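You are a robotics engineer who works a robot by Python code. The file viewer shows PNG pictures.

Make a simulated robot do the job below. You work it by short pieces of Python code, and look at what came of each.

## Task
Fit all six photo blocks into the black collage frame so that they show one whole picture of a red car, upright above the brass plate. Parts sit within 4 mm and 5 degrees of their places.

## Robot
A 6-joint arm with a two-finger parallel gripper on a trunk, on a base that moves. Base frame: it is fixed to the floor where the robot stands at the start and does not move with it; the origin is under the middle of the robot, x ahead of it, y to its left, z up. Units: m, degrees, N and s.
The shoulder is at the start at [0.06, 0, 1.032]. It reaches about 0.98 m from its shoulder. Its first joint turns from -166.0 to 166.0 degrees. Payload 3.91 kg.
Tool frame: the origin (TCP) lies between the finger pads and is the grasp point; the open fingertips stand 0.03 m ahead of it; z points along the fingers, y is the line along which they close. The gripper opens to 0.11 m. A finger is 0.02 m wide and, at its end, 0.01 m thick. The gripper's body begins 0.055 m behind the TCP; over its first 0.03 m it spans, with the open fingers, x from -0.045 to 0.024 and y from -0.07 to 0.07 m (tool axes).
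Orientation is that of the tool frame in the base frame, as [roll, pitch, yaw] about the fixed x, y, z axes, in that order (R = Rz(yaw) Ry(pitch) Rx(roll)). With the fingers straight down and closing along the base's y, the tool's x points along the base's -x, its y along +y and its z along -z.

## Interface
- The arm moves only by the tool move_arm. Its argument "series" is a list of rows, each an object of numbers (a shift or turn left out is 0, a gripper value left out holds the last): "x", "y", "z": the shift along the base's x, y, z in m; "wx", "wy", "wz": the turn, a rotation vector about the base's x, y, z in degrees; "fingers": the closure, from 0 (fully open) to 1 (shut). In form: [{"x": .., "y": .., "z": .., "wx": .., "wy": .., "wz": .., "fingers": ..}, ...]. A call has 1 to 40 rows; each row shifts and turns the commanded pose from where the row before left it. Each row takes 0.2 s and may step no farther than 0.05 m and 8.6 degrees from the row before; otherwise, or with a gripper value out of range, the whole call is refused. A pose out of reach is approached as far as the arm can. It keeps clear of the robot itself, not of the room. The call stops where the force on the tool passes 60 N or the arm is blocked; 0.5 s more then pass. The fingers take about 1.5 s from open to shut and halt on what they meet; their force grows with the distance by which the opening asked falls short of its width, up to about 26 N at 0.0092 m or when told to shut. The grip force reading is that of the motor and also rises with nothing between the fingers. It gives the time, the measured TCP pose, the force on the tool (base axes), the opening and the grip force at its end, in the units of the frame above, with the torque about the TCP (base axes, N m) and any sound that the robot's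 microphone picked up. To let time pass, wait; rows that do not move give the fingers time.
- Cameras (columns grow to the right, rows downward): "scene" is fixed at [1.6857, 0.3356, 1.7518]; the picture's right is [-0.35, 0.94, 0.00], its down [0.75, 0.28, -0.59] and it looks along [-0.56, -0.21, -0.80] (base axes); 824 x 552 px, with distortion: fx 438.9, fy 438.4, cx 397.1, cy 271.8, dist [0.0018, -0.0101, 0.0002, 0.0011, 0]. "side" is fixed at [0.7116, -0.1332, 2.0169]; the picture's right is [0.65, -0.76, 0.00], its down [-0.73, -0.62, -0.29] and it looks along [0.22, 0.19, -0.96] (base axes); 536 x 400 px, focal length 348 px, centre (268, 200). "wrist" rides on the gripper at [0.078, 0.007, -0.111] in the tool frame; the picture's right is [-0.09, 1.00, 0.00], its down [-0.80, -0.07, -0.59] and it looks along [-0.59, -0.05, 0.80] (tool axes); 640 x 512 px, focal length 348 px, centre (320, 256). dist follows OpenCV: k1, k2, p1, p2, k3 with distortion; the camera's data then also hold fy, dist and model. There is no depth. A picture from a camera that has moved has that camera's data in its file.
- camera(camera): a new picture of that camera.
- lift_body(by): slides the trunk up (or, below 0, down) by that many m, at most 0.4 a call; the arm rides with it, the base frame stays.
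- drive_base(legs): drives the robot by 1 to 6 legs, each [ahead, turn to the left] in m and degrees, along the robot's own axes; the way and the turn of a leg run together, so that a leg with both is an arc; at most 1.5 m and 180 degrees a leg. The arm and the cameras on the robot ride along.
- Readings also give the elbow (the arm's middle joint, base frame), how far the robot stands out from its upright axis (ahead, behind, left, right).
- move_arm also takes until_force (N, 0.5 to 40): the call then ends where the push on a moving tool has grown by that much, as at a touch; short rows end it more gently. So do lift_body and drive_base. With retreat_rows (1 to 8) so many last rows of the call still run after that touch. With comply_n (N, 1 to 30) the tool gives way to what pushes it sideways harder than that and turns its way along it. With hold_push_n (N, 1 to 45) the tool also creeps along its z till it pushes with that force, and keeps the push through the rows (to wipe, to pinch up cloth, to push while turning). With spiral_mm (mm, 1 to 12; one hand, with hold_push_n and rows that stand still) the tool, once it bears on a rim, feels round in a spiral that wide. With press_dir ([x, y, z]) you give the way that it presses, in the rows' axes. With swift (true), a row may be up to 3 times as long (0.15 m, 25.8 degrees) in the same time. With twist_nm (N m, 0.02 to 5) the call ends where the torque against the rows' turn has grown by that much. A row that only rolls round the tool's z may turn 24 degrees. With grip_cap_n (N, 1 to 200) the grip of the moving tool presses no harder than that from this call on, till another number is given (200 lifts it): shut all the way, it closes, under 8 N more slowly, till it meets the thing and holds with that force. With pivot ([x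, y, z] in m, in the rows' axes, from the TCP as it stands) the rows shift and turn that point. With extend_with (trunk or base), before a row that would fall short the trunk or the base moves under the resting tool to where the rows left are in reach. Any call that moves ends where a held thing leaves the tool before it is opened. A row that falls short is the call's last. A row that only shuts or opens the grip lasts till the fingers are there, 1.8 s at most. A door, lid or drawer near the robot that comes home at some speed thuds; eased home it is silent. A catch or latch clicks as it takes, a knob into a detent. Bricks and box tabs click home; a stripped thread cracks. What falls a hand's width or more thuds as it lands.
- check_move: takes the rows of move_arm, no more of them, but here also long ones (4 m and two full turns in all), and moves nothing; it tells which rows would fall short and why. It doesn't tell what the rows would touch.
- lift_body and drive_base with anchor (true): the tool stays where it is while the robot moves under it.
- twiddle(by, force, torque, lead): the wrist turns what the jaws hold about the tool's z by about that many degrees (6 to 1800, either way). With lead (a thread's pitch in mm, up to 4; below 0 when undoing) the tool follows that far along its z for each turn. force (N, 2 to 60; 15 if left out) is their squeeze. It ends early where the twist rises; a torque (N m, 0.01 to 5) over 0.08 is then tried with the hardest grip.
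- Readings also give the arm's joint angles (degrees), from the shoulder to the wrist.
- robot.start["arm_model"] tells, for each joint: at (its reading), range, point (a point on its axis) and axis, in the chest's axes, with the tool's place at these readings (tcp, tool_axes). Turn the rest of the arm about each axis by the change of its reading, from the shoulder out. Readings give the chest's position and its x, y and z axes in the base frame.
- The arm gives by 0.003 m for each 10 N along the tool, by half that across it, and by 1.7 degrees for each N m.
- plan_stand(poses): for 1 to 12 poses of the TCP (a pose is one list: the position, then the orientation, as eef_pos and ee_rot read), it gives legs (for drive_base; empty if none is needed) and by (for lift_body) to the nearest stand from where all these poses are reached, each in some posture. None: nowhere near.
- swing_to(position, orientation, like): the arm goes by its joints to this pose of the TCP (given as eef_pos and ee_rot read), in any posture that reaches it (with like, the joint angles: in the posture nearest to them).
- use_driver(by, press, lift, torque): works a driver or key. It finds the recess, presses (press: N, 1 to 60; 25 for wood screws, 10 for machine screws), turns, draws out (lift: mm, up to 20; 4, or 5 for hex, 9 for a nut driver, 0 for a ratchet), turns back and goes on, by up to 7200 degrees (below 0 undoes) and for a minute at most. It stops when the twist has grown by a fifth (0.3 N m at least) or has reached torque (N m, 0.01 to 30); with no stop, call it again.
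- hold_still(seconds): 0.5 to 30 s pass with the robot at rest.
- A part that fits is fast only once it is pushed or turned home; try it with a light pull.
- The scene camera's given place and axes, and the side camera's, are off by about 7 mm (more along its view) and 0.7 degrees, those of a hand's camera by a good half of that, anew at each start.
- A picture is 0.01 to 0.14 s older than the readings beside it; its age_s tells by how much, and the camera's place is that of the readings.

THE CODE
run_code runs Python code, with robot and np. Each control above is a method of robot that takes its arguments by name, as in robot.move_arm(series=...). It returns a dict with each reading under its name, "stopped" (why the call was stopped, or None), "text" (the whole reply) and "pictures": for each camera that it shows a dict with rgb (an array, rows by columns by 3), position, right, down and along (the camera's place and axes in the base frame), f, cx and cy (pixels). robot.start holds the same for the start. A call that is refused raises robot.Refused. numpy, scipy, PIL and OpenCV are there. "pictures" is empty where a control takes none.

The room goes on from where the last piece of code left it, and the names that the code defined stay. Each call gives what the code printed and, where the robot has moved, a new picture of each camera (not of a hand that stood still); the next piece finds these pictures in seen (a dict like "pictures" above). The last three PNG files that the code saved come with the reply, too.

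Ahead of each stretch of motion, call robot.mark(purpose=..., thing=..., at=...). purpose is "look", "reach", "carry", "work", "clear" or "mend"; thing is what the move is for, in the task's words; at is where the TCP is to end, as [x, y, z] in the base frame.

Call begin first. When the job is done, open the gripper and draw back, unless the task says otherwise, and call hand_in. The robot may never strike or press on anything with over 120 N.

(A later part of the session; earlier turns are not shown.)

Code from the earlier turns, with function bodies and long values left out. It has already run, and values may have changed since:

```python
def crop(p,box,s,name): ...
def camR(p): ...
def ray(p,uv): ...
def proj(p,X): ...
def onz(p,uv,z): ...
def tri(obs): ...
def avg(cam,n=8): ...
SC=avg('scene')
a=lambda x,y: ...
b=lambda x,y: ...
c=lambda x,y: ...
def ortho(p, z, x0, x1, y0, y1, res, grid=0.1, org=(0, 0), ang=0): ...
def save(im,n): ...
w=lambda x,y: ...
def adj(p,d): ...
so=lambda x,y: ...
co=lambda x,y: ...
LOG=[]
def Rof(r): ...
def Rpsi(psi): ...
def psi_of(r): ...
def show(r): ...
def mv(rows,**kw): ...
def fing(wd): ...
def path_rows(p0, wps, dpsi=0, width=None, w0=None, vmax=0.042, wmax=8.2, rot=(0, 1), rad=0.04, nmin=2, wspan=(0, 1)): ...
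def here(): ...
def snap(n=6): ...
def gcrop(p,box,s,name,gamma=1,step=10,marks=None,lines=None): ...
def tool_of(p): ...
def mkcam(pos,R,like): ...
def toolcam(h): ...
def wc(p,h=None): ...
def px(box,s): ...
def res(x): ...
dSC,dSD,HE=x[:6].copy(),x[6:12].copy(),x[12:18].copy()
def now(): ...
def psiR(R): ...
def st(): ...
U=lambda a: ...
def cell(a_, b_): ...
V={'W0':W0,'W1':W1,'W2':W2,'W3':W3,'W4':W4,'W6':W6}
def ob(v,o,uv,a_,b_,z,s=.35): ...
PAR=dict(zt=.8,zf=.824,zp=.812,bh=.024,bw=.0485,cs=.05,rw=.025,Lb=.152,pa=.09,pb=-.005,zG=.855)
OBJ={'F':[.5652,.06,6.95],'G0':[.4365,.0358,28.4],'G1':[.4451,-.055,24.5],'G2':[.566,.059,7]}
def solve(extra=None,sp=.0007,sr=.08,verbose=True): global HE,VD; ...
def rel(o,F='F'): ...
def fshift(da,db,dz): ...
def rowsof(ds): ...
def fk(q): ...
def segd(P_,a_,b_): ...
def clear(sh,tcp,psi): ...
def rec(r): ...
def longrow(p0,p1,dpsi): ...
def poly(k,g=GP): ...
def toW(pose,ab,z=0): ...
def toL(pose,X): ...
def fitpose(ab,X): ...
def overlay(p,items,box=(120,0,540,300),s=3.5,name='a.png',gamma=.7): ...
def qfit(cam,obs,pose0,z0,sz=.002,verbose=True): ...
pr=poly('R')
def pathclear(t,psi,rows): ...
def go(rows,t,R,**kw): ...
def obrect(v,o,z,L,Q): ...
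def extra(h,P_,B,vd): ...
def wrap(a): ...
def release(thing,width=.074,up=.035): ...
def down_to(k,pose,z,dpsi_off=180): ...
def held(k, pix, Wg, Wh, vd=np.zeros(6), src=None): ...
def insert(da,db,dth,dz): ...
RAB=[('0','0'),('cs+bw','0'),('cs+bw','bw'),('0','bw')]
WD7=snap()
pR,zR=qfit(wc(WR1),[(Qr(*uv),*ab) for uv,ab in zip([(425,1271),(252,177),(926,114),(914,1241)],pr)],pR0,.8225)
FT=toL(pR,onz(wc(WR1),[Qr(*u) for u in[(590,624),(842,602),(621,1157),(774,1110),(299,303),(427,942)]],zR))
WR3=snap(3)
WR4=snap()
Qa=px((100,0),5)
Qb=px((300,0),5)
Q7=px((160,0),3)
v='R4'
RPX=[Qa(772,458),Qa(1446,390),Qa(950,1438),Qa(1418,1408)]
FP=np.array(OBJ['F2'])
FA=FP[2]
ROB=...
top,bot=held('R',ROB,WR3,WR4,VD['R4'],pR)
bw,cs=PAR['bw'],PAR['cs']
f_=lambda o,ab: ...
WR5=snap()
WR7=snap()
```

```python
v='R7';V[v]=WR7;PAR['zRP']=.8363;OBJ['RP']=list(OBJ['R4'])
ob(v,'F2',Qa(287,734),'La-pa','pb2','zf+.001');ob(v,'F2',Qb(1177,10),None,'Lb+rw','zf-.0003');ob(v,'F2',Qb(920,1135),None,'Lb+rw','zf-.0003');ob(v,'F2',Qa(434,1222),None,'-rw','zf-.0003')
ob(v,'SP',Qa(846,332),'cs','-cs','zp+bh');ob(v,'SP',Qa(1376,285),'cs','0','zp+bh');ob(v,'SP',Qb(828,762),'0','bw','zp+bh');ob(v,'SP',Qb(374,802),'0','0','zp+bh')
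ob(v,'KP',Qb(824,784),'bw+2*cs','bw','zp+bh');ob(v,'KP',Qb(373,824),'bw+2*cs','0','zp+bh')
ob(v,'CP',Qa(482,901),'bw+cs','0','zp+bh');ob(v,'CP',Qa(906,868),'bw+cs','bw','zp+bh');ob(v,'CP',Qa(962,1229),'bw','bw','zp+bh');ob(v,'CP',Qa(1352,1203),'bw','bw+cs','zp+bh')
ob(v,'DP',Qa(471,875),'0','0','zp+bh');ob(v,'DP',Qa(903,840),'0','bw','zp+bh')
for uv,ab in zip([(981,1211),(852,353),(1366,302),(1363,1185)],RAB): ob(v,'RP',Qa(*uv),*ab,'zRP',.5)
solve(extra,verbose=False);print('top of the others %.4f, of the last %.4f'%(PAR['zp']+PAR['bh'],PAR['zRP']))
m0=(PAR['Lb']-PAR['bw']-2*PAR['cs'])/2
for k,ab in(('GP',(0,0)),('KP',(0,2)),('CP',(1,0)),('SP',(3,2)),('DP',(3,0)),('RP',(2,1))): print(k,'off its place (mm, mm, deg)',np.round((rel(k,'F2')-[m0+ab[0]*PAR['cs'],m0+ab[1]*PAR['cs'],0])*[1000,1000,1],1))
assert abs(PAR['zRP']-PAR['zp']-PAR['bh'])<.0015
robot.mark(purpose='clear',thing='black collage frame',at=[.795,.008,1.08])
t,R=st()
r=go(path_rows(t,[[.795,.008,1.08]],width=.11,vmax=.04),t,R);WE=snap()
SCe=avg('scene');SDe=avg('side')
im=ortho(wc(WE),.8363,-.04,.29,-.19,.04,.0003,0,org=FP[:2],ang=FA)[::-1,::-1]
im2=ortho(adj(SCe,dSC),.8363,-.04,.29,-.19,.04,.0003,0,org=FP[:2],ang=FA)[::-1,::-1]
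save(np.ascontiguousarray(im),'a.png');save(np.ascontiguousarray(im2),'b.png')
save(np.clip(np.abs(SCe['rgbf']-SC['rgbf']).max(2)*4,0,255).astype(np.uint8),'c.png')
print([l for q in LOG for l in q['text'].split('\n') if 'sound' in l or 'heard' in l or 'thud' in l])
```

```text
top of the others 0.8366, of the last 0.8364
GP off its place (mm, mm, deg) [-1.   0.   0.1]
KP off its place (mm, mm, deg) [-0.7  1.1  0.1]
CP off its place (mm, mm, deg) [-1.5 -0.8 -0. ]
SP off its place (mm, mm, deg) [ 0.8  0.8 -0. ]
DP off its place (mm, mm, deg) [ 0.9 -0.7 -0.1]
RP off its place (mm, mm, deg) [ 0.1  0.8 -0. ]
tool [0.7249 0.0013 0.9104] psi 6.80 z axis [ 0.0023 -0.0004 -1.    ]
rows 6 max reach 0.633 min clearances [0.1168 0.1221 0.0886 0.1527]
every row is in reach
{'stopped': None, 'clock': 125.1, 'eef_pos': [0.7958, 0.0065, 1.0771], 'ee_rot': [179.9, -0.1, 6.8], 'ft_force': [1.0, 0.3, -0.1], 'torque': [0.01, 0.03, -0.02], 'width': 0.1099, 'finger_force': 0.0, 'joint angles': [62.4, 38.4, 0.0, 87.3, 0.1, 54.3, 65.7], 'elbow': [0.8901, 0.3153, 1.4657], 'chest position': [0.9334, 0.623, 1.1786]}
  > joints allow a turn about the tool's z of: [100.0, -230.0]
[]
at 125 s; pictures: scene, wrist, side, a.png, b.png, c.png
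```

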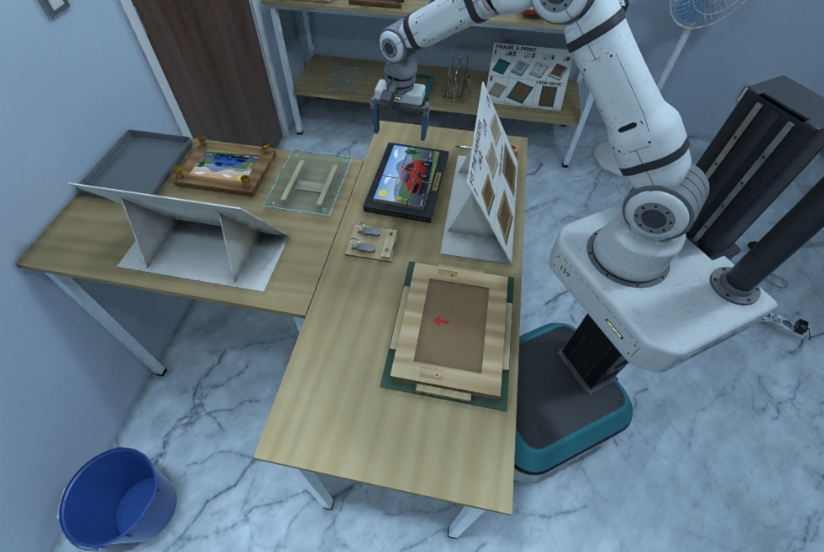

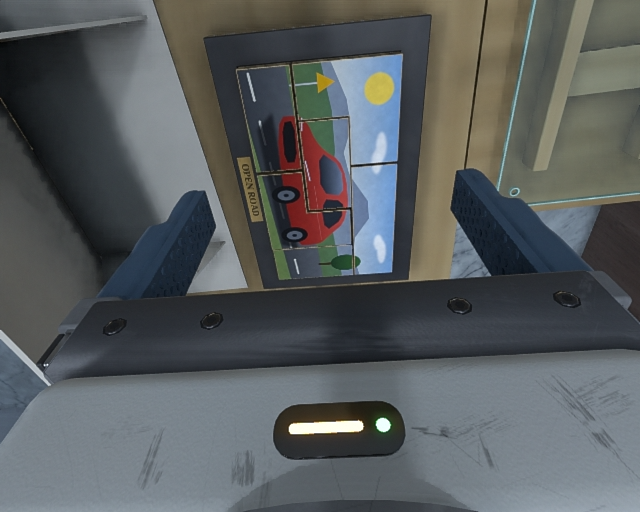

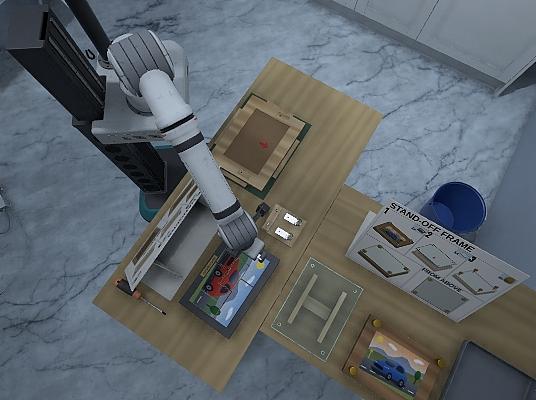

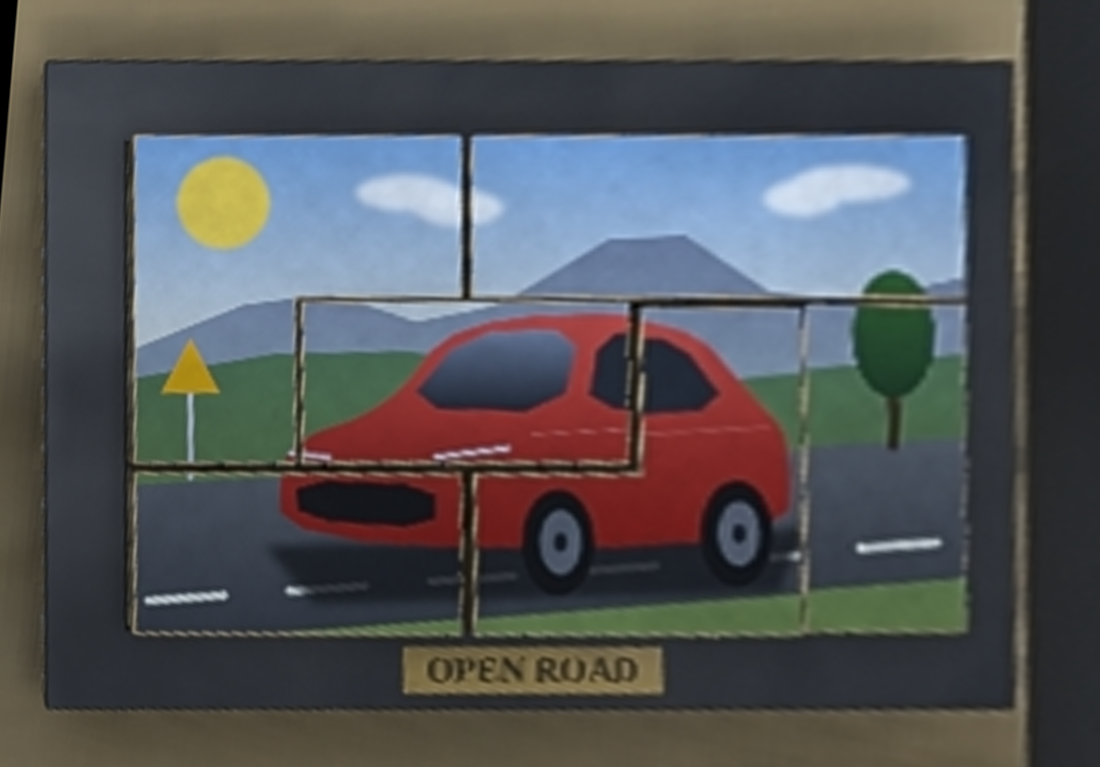

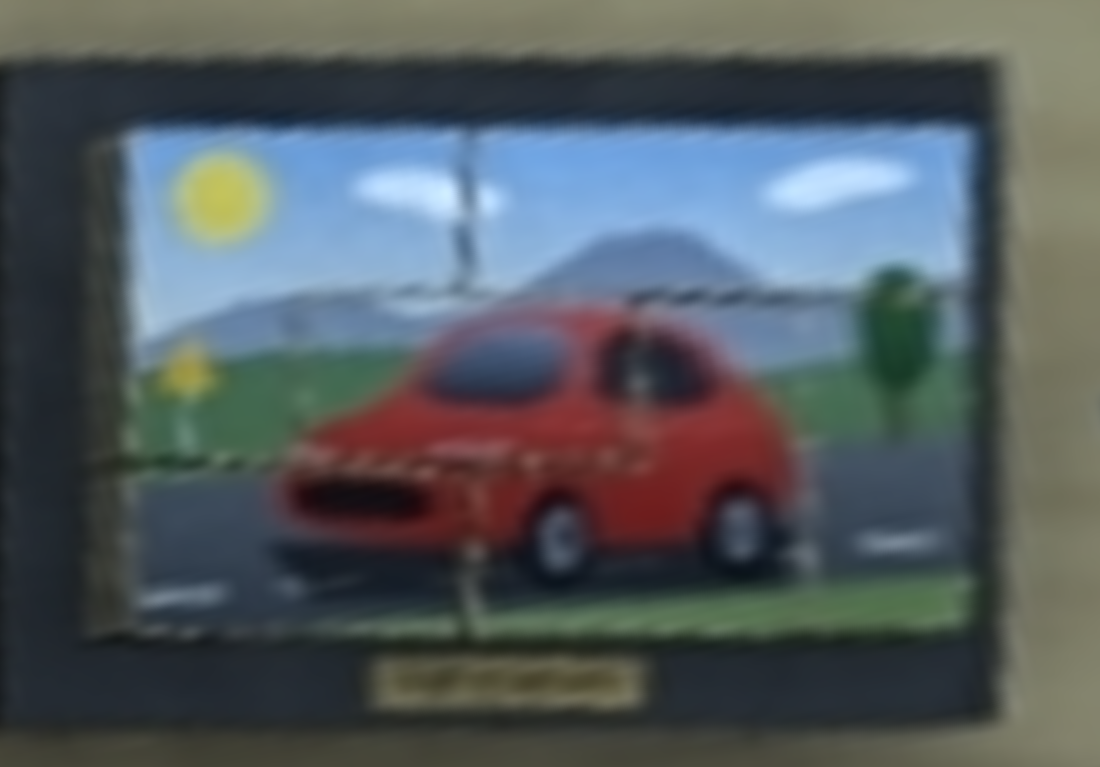

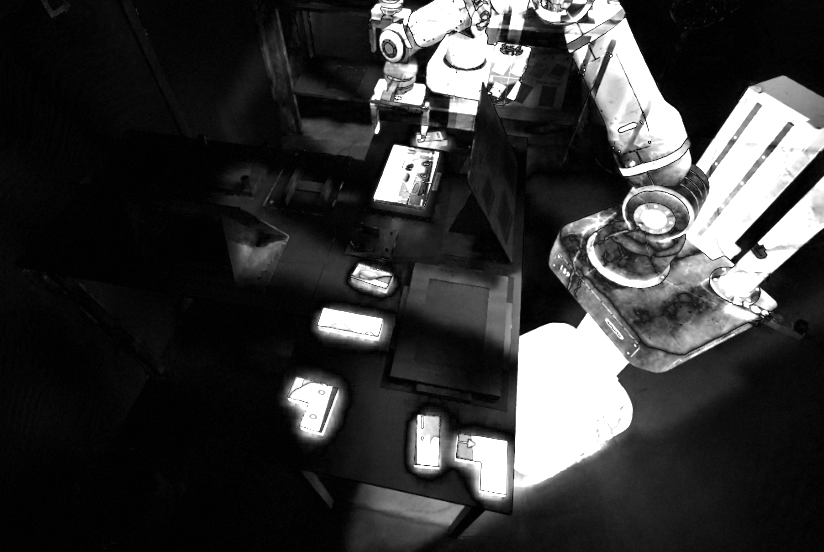

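Request:
hand_in()

```text
Handed in.
```

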